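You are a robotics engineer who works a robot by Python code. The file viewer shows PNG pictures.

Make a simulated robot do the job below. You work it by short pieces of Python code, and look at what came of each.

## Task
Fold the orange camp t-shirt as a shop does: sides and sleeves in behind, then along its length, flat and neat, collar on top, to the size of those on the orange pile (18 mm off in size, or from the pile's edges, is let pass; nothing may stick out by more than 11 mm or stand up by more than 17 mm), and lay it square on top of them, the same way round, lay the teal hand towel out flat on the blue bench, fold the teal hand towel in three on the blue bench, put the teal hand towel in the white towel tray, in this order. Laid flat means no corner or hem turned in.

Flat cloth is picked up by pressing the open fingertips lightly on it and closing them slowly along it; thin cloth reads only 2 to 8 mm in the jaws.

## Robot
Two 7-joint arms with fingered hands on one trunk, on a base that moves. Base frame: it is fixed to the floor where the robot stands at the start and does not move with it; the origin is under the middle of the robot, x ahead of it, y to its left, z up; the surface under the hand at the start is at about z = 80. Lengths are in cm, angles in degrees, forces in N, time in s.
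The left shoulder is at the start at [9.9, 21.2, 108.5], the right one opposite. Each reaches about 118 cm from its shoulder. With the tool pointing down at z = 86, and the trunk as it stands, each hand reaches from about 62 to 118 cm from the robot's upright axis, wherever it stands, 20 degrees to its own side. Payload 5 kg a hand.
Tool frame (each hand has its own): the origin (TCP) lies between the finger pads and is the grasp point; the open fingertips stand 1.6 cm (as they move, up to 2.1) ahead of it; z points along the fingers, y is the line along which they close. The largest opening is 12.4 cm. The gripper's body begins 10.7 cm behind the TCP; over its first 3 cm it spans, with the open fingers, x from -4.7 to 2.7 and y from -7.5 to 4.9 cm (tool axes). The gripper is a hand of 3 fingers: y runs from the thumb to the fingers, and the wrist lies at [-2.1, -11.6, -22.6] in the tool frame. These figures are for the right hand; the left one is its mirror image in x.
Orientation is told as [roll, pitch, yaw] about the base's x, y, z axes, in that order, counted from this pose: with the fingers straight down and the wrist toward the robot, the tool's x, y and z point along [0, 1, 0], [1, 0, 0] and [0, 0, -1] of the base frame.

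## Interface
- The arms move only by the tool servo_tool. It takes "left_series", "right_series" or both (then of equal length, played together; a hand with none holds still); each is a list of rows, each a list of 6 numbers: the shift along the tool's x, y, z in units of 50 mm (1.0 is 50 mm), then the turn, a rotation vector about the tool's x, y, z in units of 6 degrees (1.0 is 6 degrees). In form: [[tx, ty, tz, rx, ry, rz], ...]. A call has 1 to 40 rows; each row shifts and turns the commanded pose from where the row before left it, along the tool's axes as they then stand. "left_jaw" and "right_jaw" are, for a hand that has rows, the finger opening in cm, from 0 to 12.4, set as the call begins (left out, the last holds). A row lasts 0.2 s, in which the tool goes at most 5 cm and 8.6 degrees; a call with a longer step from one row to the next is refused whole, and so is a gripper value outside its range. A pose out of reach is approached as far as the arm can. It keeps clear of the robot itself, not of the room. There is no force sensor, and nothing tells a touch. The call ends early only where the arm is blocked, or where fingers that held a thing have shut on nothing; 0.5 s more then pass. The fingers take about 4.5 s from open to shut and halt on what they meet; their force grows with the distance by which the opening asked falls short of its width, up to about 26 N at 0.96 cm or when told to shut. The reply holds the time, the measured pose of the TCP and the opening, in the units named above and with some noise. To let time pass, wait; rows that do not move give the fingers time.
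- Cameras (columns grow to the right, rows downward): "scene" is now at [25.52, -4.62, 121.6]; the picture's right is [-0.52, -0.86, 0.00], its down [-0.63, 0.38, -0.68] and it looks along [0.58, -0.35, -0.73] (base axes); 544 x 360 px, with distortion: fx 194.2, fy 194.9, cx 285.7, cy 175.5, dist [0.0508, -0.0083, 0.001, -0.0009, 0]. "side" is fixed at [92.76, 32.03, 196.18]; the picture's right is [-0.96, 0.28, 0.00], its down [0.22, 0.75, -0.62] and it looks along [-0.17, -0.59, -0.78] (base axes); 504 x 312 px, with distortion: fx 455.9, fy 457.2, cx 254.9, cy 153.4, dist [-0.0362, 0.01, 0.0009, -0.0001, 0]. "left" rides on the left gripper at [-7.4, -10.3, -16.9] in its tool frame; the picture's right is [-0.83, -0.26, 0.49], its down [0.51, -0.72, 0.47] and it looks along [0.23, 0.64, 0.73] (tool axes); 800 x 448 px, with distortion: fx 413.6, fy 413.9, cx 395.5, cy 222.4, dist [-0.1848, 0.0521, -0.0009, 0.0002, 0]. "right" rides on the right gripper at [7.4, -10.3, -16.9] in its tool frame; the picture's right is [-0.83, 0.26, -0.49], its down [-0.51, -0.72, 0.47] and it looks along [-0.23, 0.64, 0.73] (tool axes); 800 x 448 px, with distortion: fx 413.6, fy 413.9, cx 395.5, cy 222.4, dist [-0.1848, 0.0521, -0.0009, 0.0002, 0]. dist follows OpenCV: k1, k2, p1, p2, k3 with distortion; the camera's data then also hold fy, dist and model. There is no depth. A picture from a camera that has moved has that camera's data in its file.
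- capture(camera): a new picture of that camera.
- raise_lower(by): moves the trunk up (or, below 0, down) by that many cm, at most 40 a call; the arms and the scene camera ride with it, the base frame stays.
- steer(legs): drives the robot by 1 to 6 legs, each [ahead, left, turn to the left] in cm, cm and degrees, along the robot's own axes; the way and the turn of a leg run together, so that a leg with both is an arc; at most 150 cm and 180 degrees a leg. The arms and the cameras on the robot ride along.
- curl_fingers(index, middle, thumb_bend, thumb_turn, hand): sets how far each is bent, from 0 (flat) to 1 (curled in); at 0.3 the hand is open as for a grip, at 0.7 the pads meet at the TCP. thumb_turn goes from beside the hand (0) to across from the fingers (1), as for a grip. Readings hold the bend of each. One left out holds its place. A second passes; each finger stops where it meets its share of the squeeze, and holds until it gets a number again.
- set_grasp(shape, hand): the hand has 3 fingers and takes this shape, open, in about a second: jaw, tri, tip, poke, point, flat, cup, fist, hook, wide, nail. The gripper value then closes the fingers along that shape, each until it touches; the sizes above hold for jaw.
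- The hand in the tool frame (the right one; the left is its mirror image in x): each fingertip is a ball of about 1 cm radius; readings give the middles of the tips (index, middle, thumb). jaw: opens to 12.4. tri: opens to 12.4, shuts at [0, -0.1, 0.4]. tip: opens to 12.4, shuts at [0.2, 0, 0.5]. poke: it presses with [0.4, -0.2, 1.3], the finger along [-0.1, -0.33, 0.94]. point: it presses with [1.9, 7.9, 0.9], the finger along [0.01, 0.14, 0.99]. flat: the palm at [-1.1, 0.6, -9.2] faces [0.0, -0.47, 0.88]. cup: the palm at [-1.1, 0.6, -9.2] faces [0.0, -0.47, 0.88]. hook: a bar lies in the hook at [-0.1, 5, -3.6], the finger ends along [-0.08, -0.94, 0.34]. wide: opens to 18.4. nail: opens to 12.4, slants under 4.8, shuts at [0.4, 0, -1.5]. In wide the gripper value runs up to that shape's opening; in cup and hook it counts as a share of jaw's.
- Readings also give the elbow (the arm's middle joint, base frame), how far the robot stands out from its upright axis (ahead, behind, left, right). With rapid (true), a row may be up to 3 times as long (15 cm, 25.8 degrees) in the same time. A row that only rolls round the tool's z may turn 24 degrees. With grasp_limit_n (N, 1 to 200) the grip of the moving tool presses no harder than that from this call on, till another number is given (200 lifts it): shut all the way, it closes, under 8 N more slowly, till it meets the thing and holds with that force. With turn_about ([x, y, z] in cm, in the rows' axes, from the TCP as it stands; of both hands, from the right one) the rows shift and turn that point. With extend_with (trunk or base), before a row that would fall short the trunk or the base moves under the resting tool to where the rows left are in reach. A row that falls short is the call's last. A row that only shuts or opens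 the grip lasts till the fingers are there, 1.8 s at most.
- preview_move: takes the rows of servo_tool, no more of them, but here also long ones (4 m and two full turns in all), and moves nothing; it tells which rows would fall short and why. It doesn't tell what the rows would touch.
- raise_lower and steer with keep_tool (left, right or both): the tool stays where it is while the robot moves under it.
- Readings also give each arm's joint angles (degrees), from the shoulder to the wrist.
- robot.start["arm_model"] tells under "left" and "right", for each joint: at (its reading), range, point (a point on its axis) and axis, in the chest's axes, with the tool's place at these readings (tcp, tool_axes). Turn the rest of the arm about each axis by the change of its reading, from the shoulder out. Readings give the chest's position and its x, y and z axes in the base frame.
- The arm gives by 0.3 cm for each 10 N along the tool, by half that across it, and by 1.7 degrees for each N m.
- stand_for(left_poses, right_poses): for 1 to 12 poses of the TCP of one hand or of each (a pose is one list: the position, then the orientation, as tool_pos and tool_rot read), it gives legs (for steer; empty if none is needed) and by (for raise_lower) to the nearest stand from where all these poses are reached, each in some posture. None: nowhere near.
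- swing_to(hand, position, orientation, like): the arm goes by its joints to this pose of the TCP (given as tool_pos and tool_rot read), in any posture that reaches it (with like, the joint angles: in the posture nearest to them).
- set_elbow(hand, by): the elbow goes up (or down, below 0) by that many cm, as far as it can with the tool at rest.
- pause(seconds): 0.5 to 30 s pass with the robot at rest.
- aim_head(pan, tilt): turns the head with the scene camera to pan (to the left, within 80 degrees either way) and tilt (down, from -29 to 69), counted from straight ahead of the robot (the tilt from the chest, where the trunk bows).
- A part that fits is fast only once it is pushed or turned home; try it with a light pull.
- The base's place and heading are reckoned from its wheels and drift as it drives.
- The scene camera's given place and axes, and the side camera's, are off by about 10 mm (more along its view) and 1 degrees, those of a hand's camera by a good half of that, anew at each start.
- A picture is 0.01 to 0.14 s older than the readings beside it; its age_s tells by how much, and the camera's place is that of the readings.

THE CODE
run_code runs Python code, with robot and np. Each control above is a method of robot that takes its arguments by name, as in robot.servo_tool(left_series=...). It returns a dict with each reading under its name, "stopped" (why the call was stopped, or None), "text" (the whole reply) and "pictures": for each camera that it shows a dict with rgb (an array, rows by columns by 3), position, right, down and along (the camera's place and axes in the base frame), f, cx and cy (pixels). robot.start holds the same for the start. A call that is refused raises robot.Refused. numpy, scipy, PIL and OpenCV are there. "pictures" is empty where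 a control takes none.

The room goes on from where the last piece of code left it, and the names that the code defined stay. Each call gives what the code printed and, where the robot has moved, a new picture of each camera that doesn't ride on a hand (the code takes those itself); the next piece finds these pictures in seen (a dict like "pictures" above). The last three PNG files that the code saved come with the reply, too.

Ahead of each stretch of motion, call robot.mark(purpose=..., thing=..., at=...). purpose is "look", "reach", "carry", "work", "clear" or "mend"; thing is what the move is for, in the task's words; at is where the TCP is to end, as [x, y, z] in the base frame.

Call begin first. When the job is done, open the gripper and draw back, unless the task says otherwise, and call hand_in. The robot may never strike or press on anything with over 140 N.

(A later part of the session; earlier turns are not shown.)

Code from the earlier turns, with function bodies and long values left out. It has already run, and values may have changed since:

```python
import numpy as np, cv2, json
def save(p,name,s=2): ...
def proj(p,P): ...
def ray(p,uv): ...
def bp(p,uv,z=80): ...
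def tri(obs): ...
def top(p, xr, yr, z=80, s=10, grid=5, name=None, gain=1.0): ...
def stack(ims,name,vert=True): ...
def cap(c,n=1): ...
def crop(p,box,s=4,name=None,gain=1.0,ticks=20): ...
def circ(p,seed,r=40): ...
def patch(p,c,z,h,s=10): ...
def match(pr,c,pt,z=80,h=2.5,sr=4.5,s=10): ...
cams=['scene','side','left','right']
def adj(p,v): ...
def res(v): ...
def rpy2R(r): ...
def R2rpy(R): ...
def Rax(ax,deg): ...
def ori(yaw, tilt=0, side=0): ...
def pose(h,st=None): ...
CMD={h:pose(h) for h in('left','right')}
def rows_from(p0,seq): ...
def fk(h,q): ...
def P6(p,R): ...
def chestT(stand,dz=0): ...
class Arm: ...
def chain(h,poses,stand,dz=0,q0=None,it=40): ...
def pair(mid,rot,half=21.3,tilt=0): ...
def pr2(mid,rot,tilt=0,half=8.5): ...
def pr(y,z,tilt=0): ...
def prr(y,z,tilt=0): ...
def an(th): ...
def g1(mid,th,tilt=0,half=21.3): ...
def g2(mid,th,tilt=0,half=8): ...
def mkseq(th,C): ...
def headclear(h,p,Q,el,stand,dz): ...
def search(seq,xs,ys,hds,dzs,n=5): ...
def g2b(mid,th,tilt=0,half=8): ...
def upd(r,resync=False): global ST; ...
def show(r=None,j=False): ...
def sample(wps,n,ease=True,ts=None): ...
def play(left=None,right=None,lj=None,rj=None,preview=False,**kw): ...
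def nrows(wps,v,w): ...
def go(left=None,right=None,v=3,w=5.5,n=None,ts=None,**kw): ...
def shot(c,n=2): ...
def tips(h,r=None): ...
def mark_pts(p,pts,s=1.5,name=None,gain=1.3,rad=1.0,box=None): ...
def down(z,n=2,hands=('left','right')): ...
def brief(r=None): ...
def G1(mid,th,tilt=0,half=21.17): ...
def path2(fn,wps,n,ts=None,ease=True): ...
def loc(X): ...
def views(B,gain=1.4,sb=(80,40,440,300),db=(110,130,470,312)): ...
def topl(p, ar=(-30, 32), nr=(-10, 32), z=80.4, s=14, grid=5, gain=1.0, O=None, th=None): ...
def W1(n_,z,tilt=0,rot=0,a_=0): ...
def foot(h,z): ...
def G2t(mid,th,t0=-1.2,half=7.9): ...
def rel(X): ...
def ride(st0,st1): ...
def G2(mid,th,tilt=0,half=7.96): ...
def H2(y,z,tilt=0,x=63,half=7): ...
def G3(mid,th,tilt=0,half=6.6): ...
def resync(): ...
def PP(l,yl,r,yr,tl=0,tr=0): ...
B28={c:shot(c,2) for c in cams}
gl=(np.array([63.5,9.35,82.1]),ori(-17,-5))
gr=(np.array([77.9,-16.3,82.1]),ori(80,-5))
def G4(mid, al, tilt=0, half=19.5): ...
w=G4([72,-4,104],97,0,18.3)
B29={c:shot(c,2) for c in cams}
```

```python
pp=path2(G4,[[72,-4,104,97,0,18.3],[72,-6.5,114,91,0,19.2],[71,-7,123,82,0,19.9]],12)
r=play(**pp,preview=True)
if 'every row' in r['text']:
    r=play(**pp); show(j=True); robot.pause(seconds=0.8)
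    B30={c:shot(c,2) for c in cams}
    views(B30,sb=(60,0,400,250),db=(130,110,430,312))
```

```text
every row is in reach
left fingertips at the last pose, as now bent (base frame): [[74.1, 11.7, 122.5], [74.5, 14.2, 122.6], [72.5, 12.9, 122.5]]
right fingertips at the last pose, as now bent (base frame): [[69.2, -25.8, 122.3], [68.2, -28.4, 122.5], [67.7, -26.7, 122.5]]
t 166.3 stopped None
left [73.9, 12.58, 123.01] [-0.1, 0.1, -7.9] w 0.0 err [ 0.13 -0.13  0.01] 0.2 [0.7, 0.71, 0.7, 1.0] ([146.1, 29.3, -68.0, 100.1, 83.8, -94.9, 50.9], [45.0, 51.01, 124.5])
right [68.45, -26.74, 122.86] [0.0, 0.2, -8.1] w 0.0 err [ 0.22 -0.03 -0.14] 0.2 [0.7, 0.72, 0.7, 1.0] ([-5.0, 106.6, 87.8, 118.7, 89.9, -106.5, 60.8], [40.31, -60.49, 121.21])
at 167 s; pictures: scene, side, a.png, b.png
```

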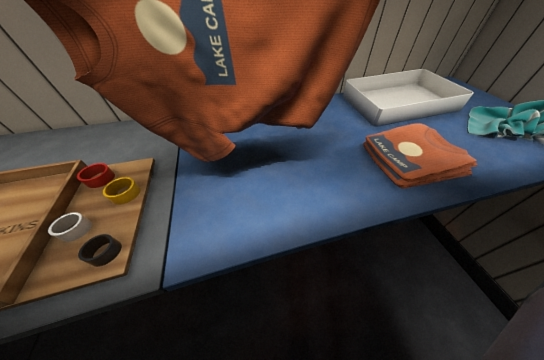

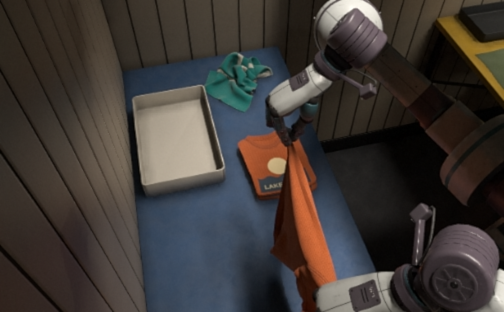

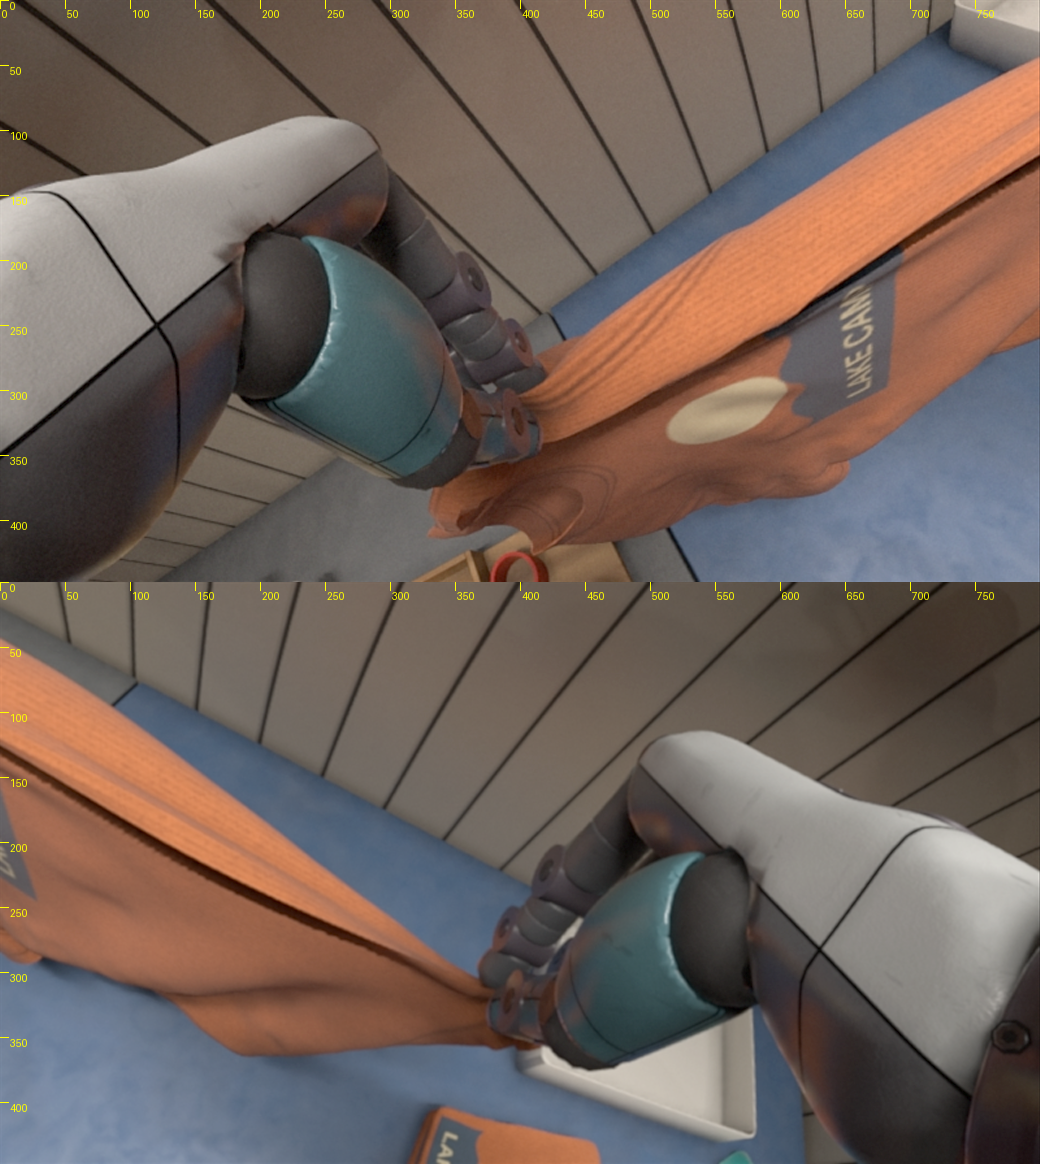

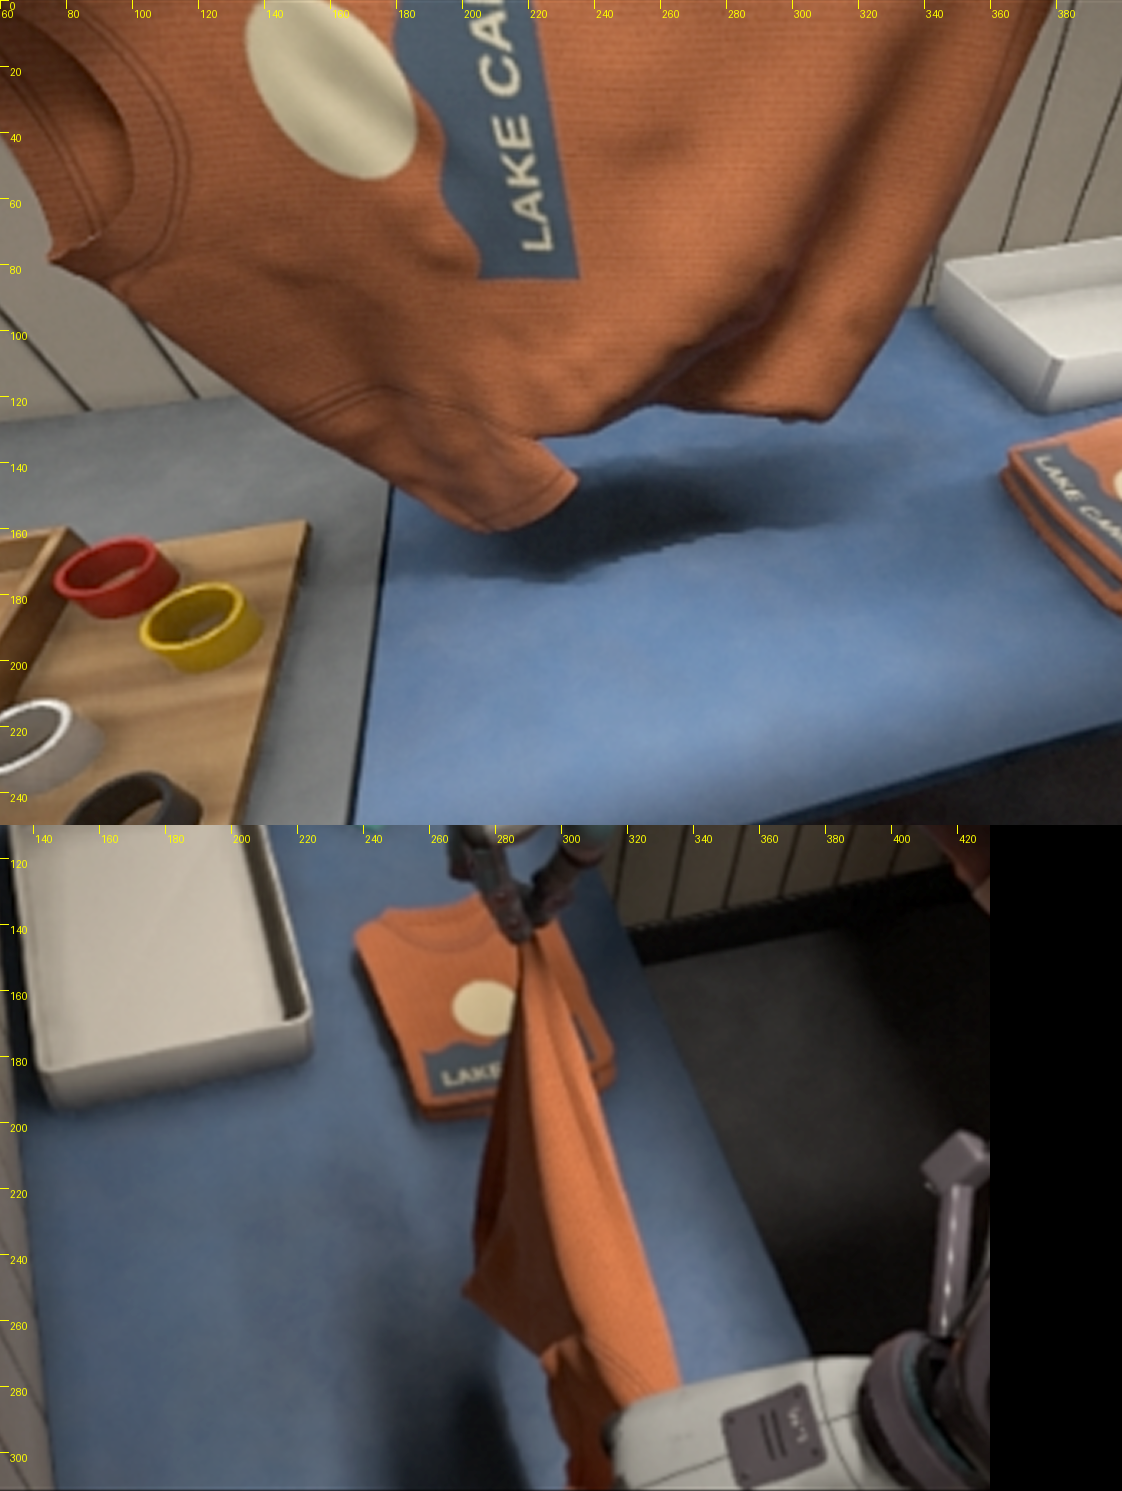

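```python
import inspect
B31={c:shot(c,3) for c in ('scene','side','left','right')}
from PIL import Image
crop(B31['scene'],(0,0,544,360),2.5,'a.png')
crop(B31['side'],(0,0,504,312),2.5,'b.png')
stack([Image.fromarray(B31['left']['rgb'].astype(np.uint8)),Image.fromarray(B31['right']['rgb'].astype(np.uint8))],'c.png',True)
```

```text
at 167 s; pictures: a.png, b.png, c.png
```

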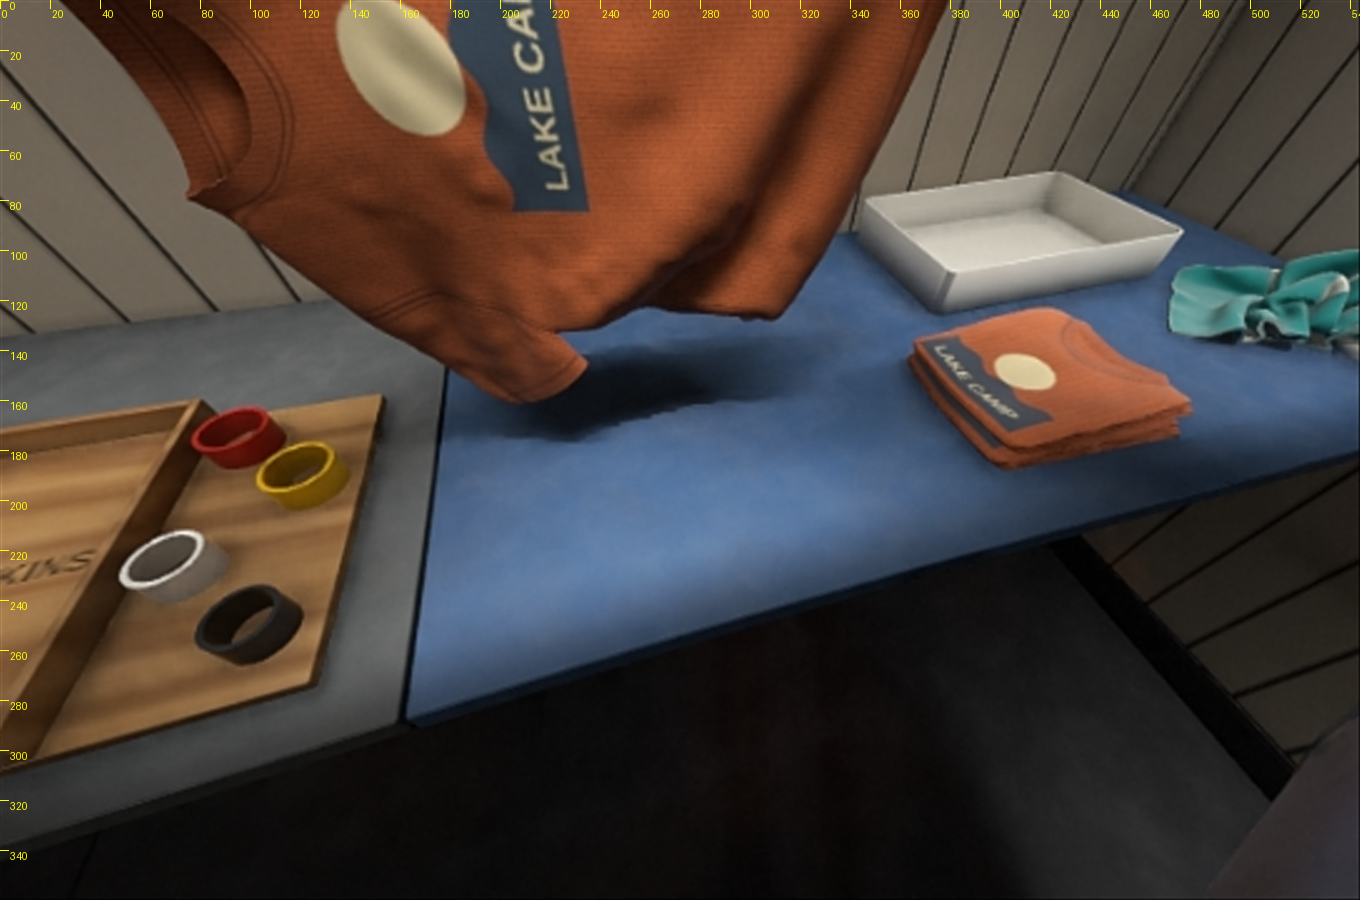

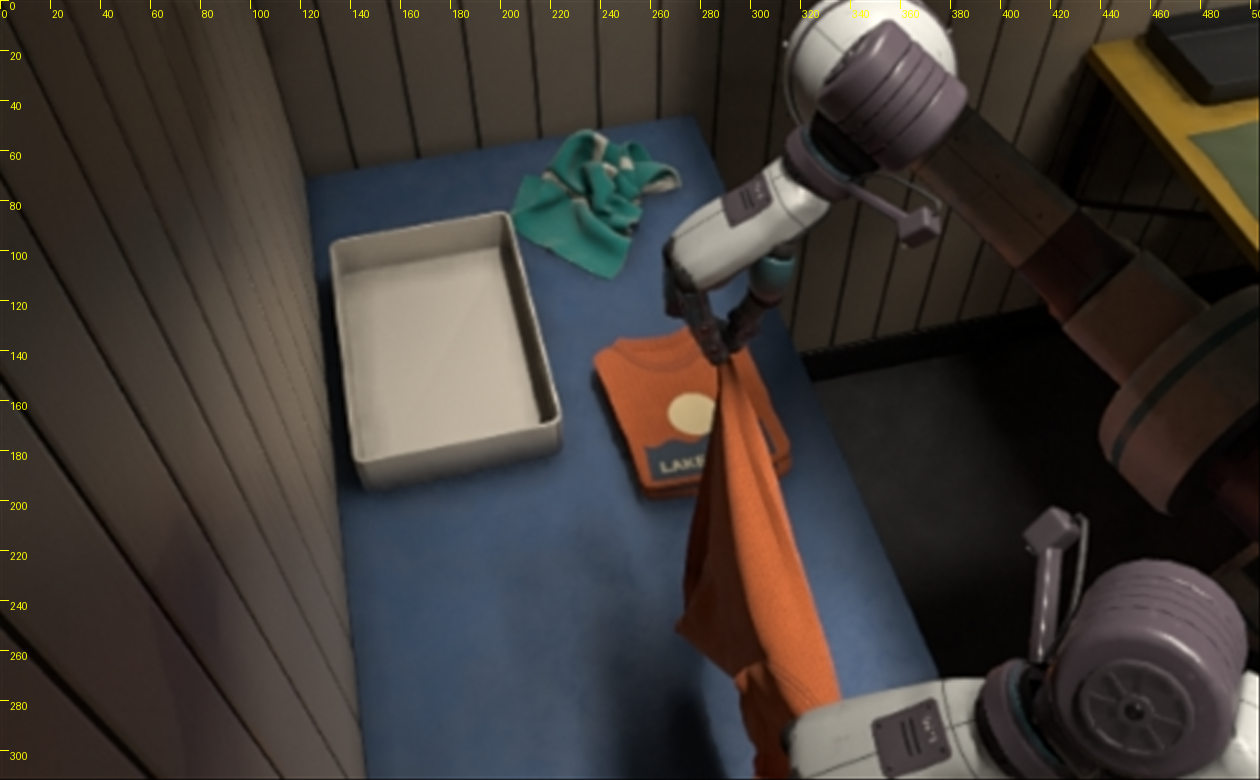

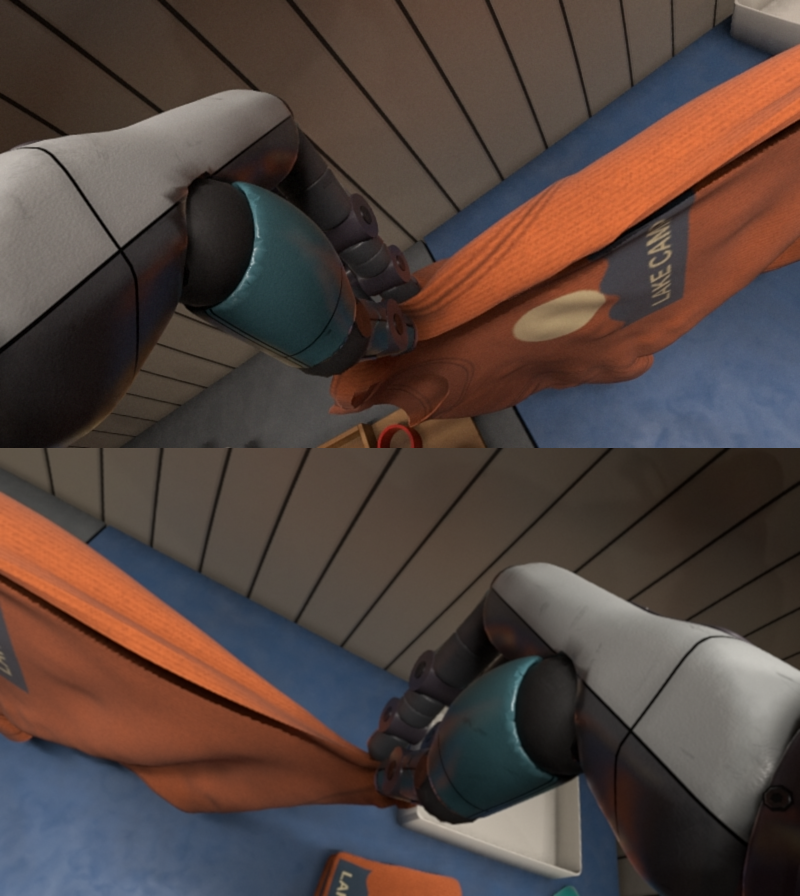

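```python
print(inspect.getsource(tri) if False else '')
for nm,obs in dict(hemc=[('scene',(310,127)),('side',(272,252)),('right',(184,362))],
                   hemc2=[('scene',(310,127)),('right',(184,362))],
                   ).items():
    print(nm,tri([(B31[c],uv) for c,uv in obs]))
crop(B31['scene'],(120,0,400,180),5,'a.png',gain=1.6)
crop(B31['left'],(300,0,800,448),2.4,'b.png',gain=1.4)
crop(B31['right'],(0,0,500,448),2.4,'c.png',gain=1.4)
show(j=True)
```

```text
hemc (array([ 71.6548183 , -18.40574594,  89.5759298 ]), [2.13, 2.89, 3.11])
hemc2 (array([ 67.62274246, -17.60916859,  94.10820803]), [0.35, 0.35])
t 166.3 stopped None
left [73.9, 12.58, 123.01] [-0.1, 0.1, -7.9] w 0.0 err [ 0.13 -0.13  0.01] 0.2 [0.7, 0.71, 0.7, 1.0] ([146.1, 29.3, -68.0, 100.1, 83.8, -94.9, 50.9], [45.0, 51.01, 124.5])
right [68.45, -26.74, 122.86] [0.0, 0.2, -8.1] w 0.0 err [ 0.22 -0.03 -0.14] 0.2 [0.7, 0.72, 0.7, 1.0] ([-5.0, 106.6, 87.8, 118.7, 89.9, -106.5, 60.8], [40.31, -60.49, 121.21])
at 167 s; pictures: a.png, b.png, c.png
```

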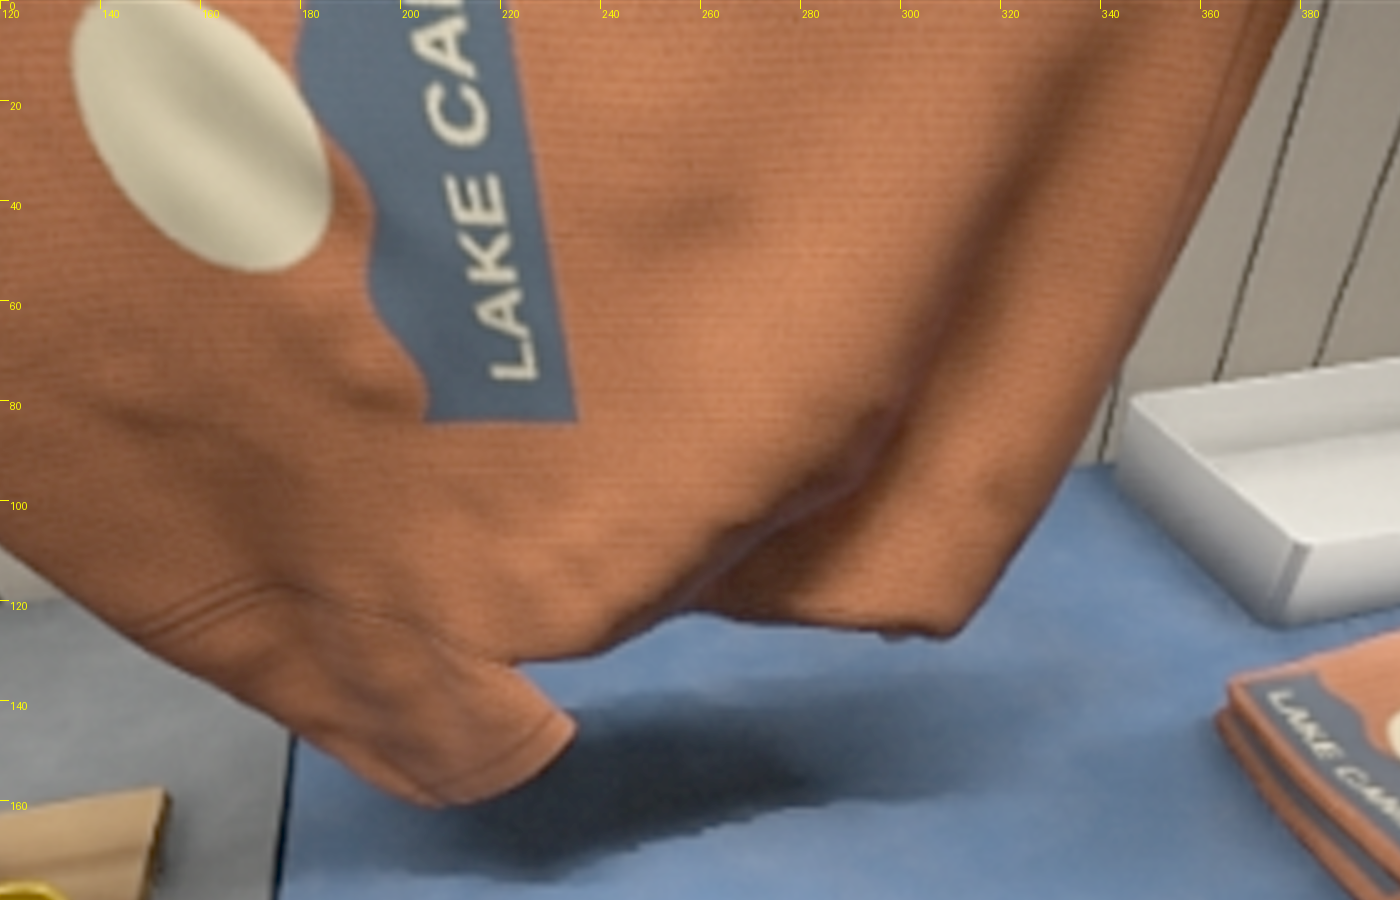

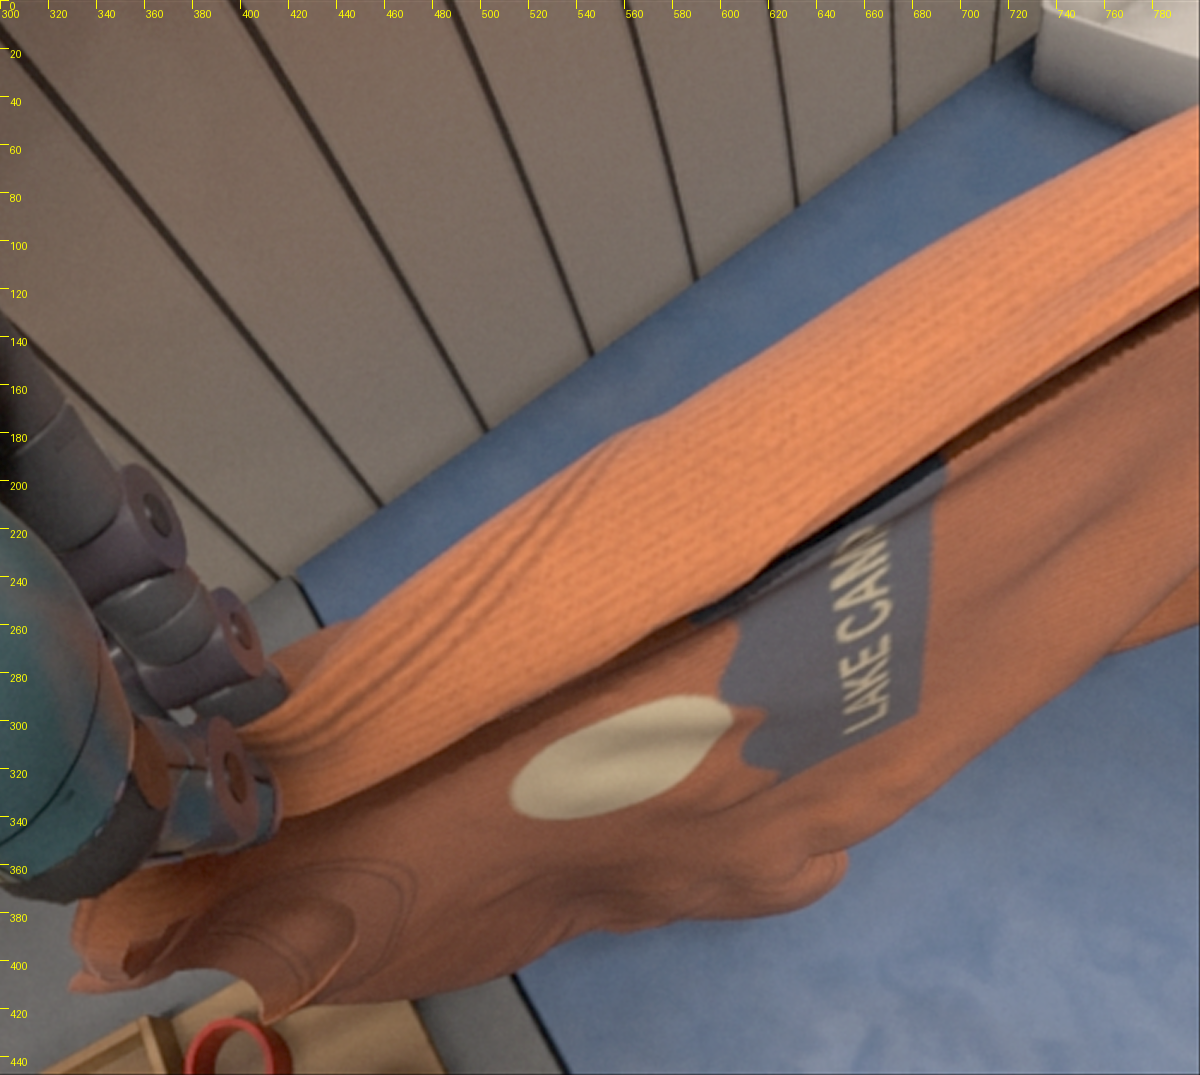

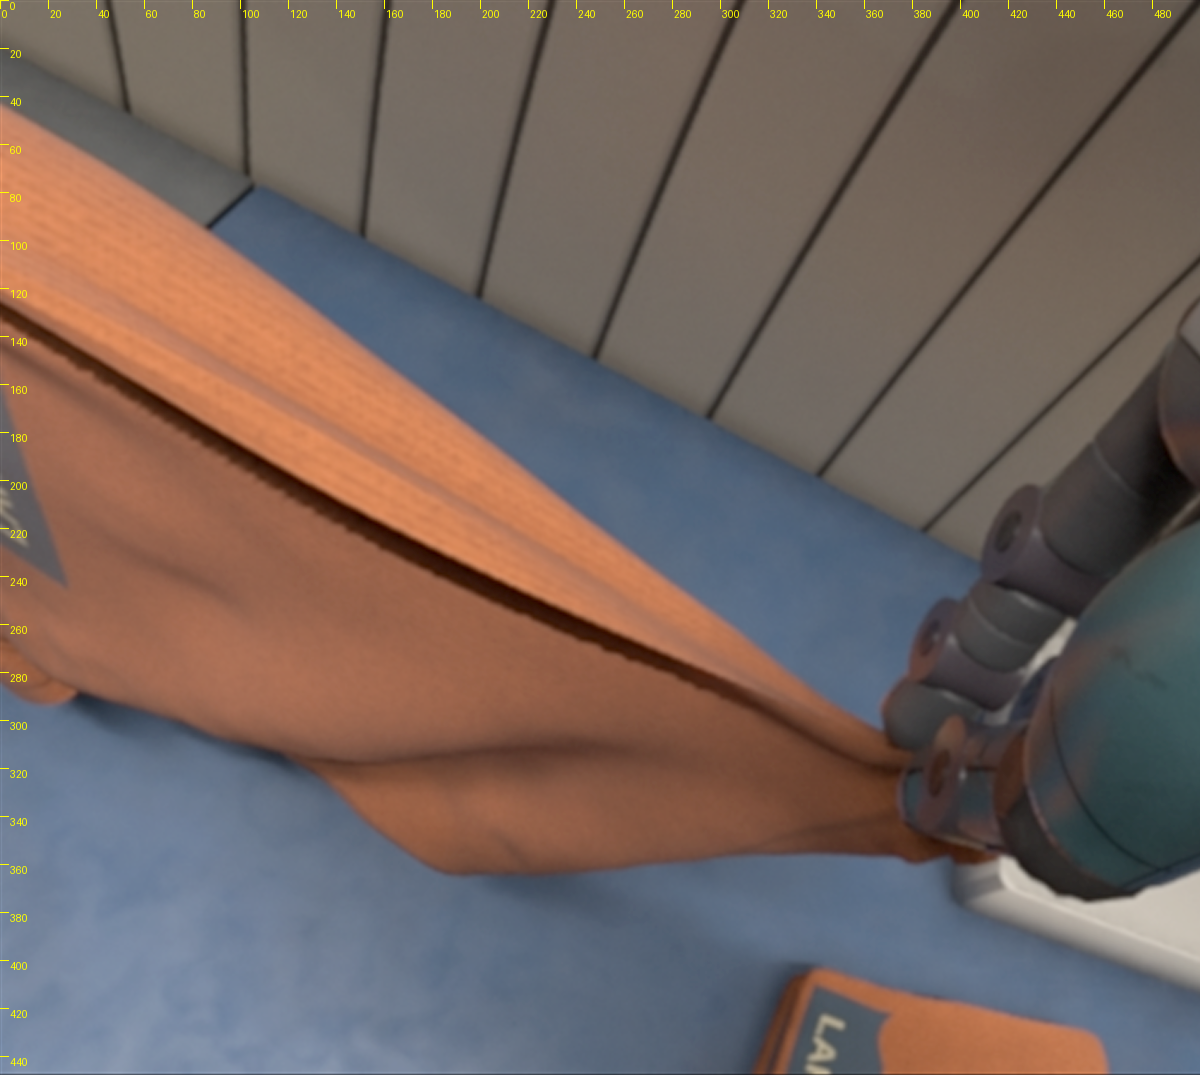

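```python
print(proj(B31['side'],np.array([67.6,-17.6,94.1])+[0,0.9,0]))
for z in (90,95,100,105,110,115): print(z,bp(B31['side'],(272,252),z).round(1))
for nm,obs in dict(pr_bl=[('scene',(235.5,84)),('left',(682,297)),('right',(28,244))],
                   circ=[('scene',(160,22)),('left',(558,315))],
                   pr_tl=[('scene',(205,84)),('left',(625,324))],
                   sleeve=[('scene',(235,146)),('left',(652,360)),('right',(32,289))],
                   collar2=[('scene',(76,79)),('left',(410,426))],
                   wave=[('scene',(258,122)),('left',(762,273)),('right',(125,317))],
                   ).items():
    P,e=tri([(B31[c],uv) for c,uv in obs]); a,n=an(82); d=P-np.array([71,-7,123]); print(nm,P.round(1),e,'a %.1f n %.1f z %.1f'%(d@a,d@n,d[2]))
crop(B31['side'],(240,120,380,312),6,'a.png',gain=1.5)
```

```text
[299.84529832 239.30506647]
90 [[ 74.6 -17.3  90. ]]
95 [[ 75.5 -15.   95. ]]
100 [[ 76.3 -12.7 100. ]]
105 [[ 77.2 -10.4 105. ]]
110 [[ 78.1  -8.  110. ]]
115 [[ 78.9  -5.7 115. ]]
pr_bl [ 69.7  -2.8 105. ] [0.27, 0.18, 0.3] a 4.0 n 1.9 z -18.0
circ [ 71.8   5.8 113.5] [0.13, 0.13] a 12.8 n 0.9 z -9.5
pr_tl [ 70.9   2.  105. ] [0.16, 0.16] a 8.9 n 1.4 z -18.0
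sleeve [69.5  0.1 91.4] [0.31, 0.19, 0.2] a 6.8 n 2.5 z -31.6
collar2 [ 73.4  20.7 106.7] [0.22, 0.22] a 27.8 n 1.5 z -16.3
wave [68.9 -9.3 97.5] [3.28, 2.19, 1.23] a -2.6 n 1.7 z -25.5
at 167 s; pictures: a.png
```

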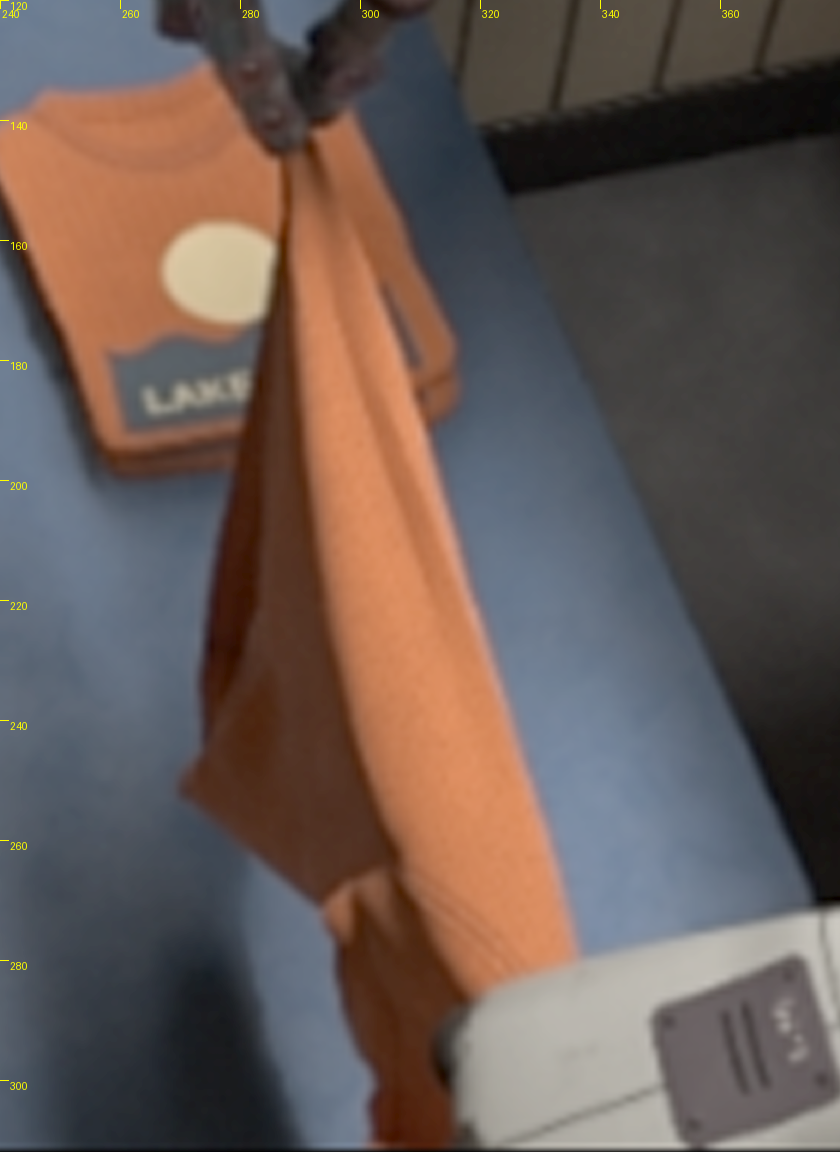

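```python
robot.mark(purpose="mend",thing="orange camp t-shirt",at=[71,-7,123])
r=play(**path2(G4,[[71,-7,123,82,0,19.9],[71,-7,123,82,0,20.6]],3))
show()
B32={c:shot(c,3) for c in ('scene','side','left','right')}
stack([crop(B32['scene'],(0,0,400,200),3,gain=1.5),crop(B32['side'],(200,120,400,312),3,gain=1.5)],'a.png',True)
stack([Image.fromarray(B32['left']['rgb'].astype(np.uint8)),Image.fromarray(B32['right']['rgb'].astype(np.uint8))],'c.png',True)
```

```text
t 168.4 stopped None
left [74.04, 13.2, 122.99] [-0.1, 0.0, -7.9] w 0.0 err [ 0.17 -0.2  -0.01] 0.1 [0.7, 0.71, 0.7, 1.0] 
right [68.32, -27.42, 122.84] [0.0, 0.0, -8.0] w 0.0 err [ 0.19 -0.02 -0.16] 0.0 [0.7, 0.72, 0.7, 1.0]
at 169 s; pictures: scene, side, a.png, c.png
```

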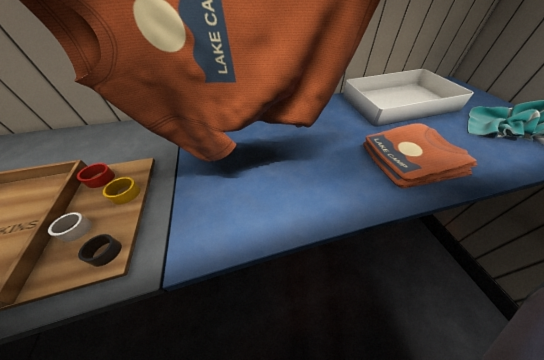

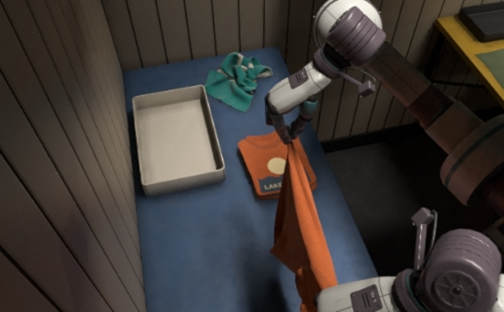

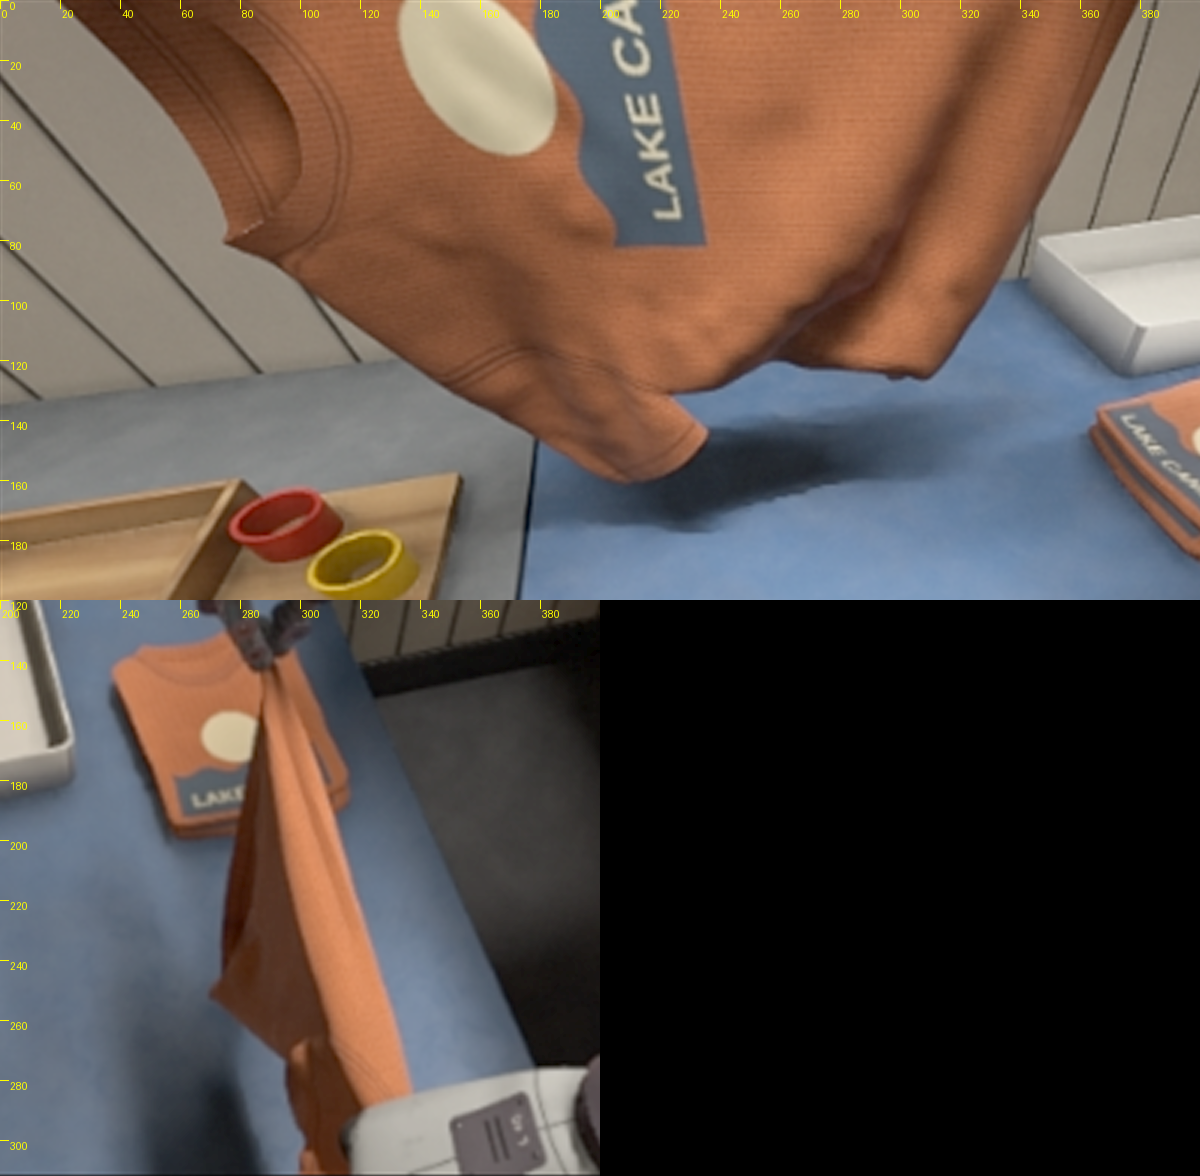

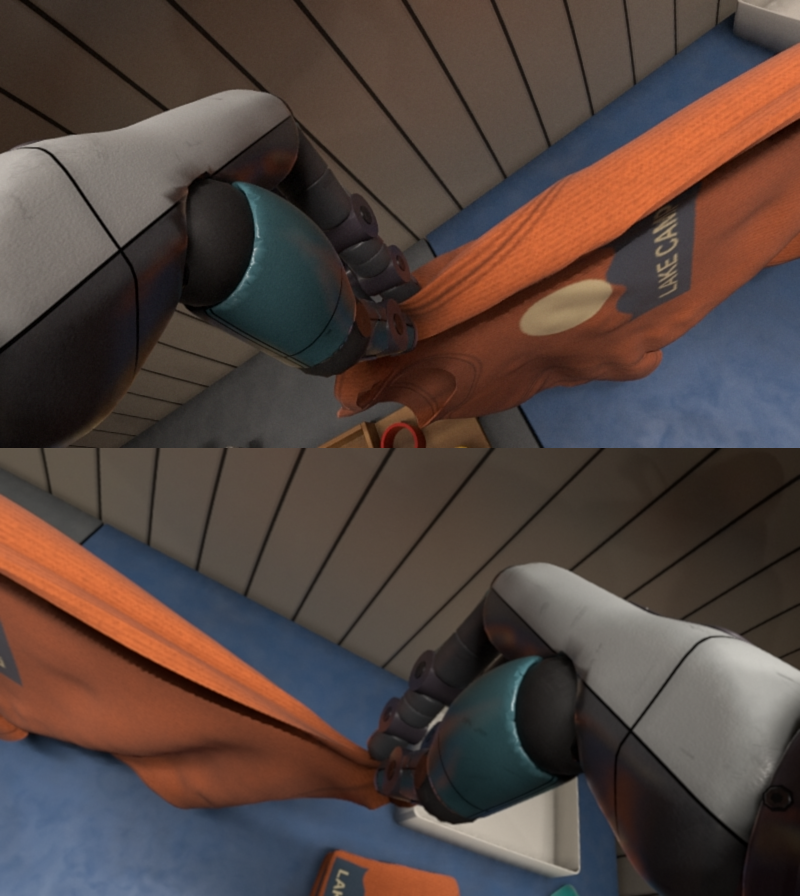

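```python
import re
names=[k for k,v in globals().items() if re.fullmatch(r'[A-Z]\d+[a-z]?',k) and isinstance(v,dict) and 'scene' in v]
print(names)
from PIL import ImageDraw
def sheet(ns,cam,name,cols=4,w=400):
    ims=[]
    for k in ns:
        v=globals()[k]
        if cam not in v: continue
        im=Image.fromarray(np.clip(v[cam]['rgb']*1.3,0,255).astype(np.uint8)); im=im.resize((w,int(w*im.height/im.width))); ImageDraw.Draw(im).text((5,5),k,fill=(255,255,0)); ims.append(im)
    h=ims[0].height; rows=(len(ims)+cols-1)//cols
    S=Image.new('RGB',(cols*w,rows*h))
    for i,im in enumerate(ims): S.paste(im,((i%cols)*w,(i//cols)*h))
    S.save(name)
sheet(names,'side','a.png',cols=6,w=300)
sheet(names,'scene','b.png',cols=6,w=300)
```

```text
['S0', 'A0', 'B0', 'A1', 'B1', 'B2', 'B3', 'B4', 'B5', 'B6', 'B7', 'B8', 'B9', 'B10', 'B11', 'B12', 'B13', 'B14', 'B15', 'B16', 'B17', 'B18', 'B19', 'B20', 'B21', 'B22', 'B23', 'B24', 'B25', 'B26', 'B27', 'B28', 'B29', 'B30', 'B31', 'B32']
at 169 s; pictures: a.png, b.png
```

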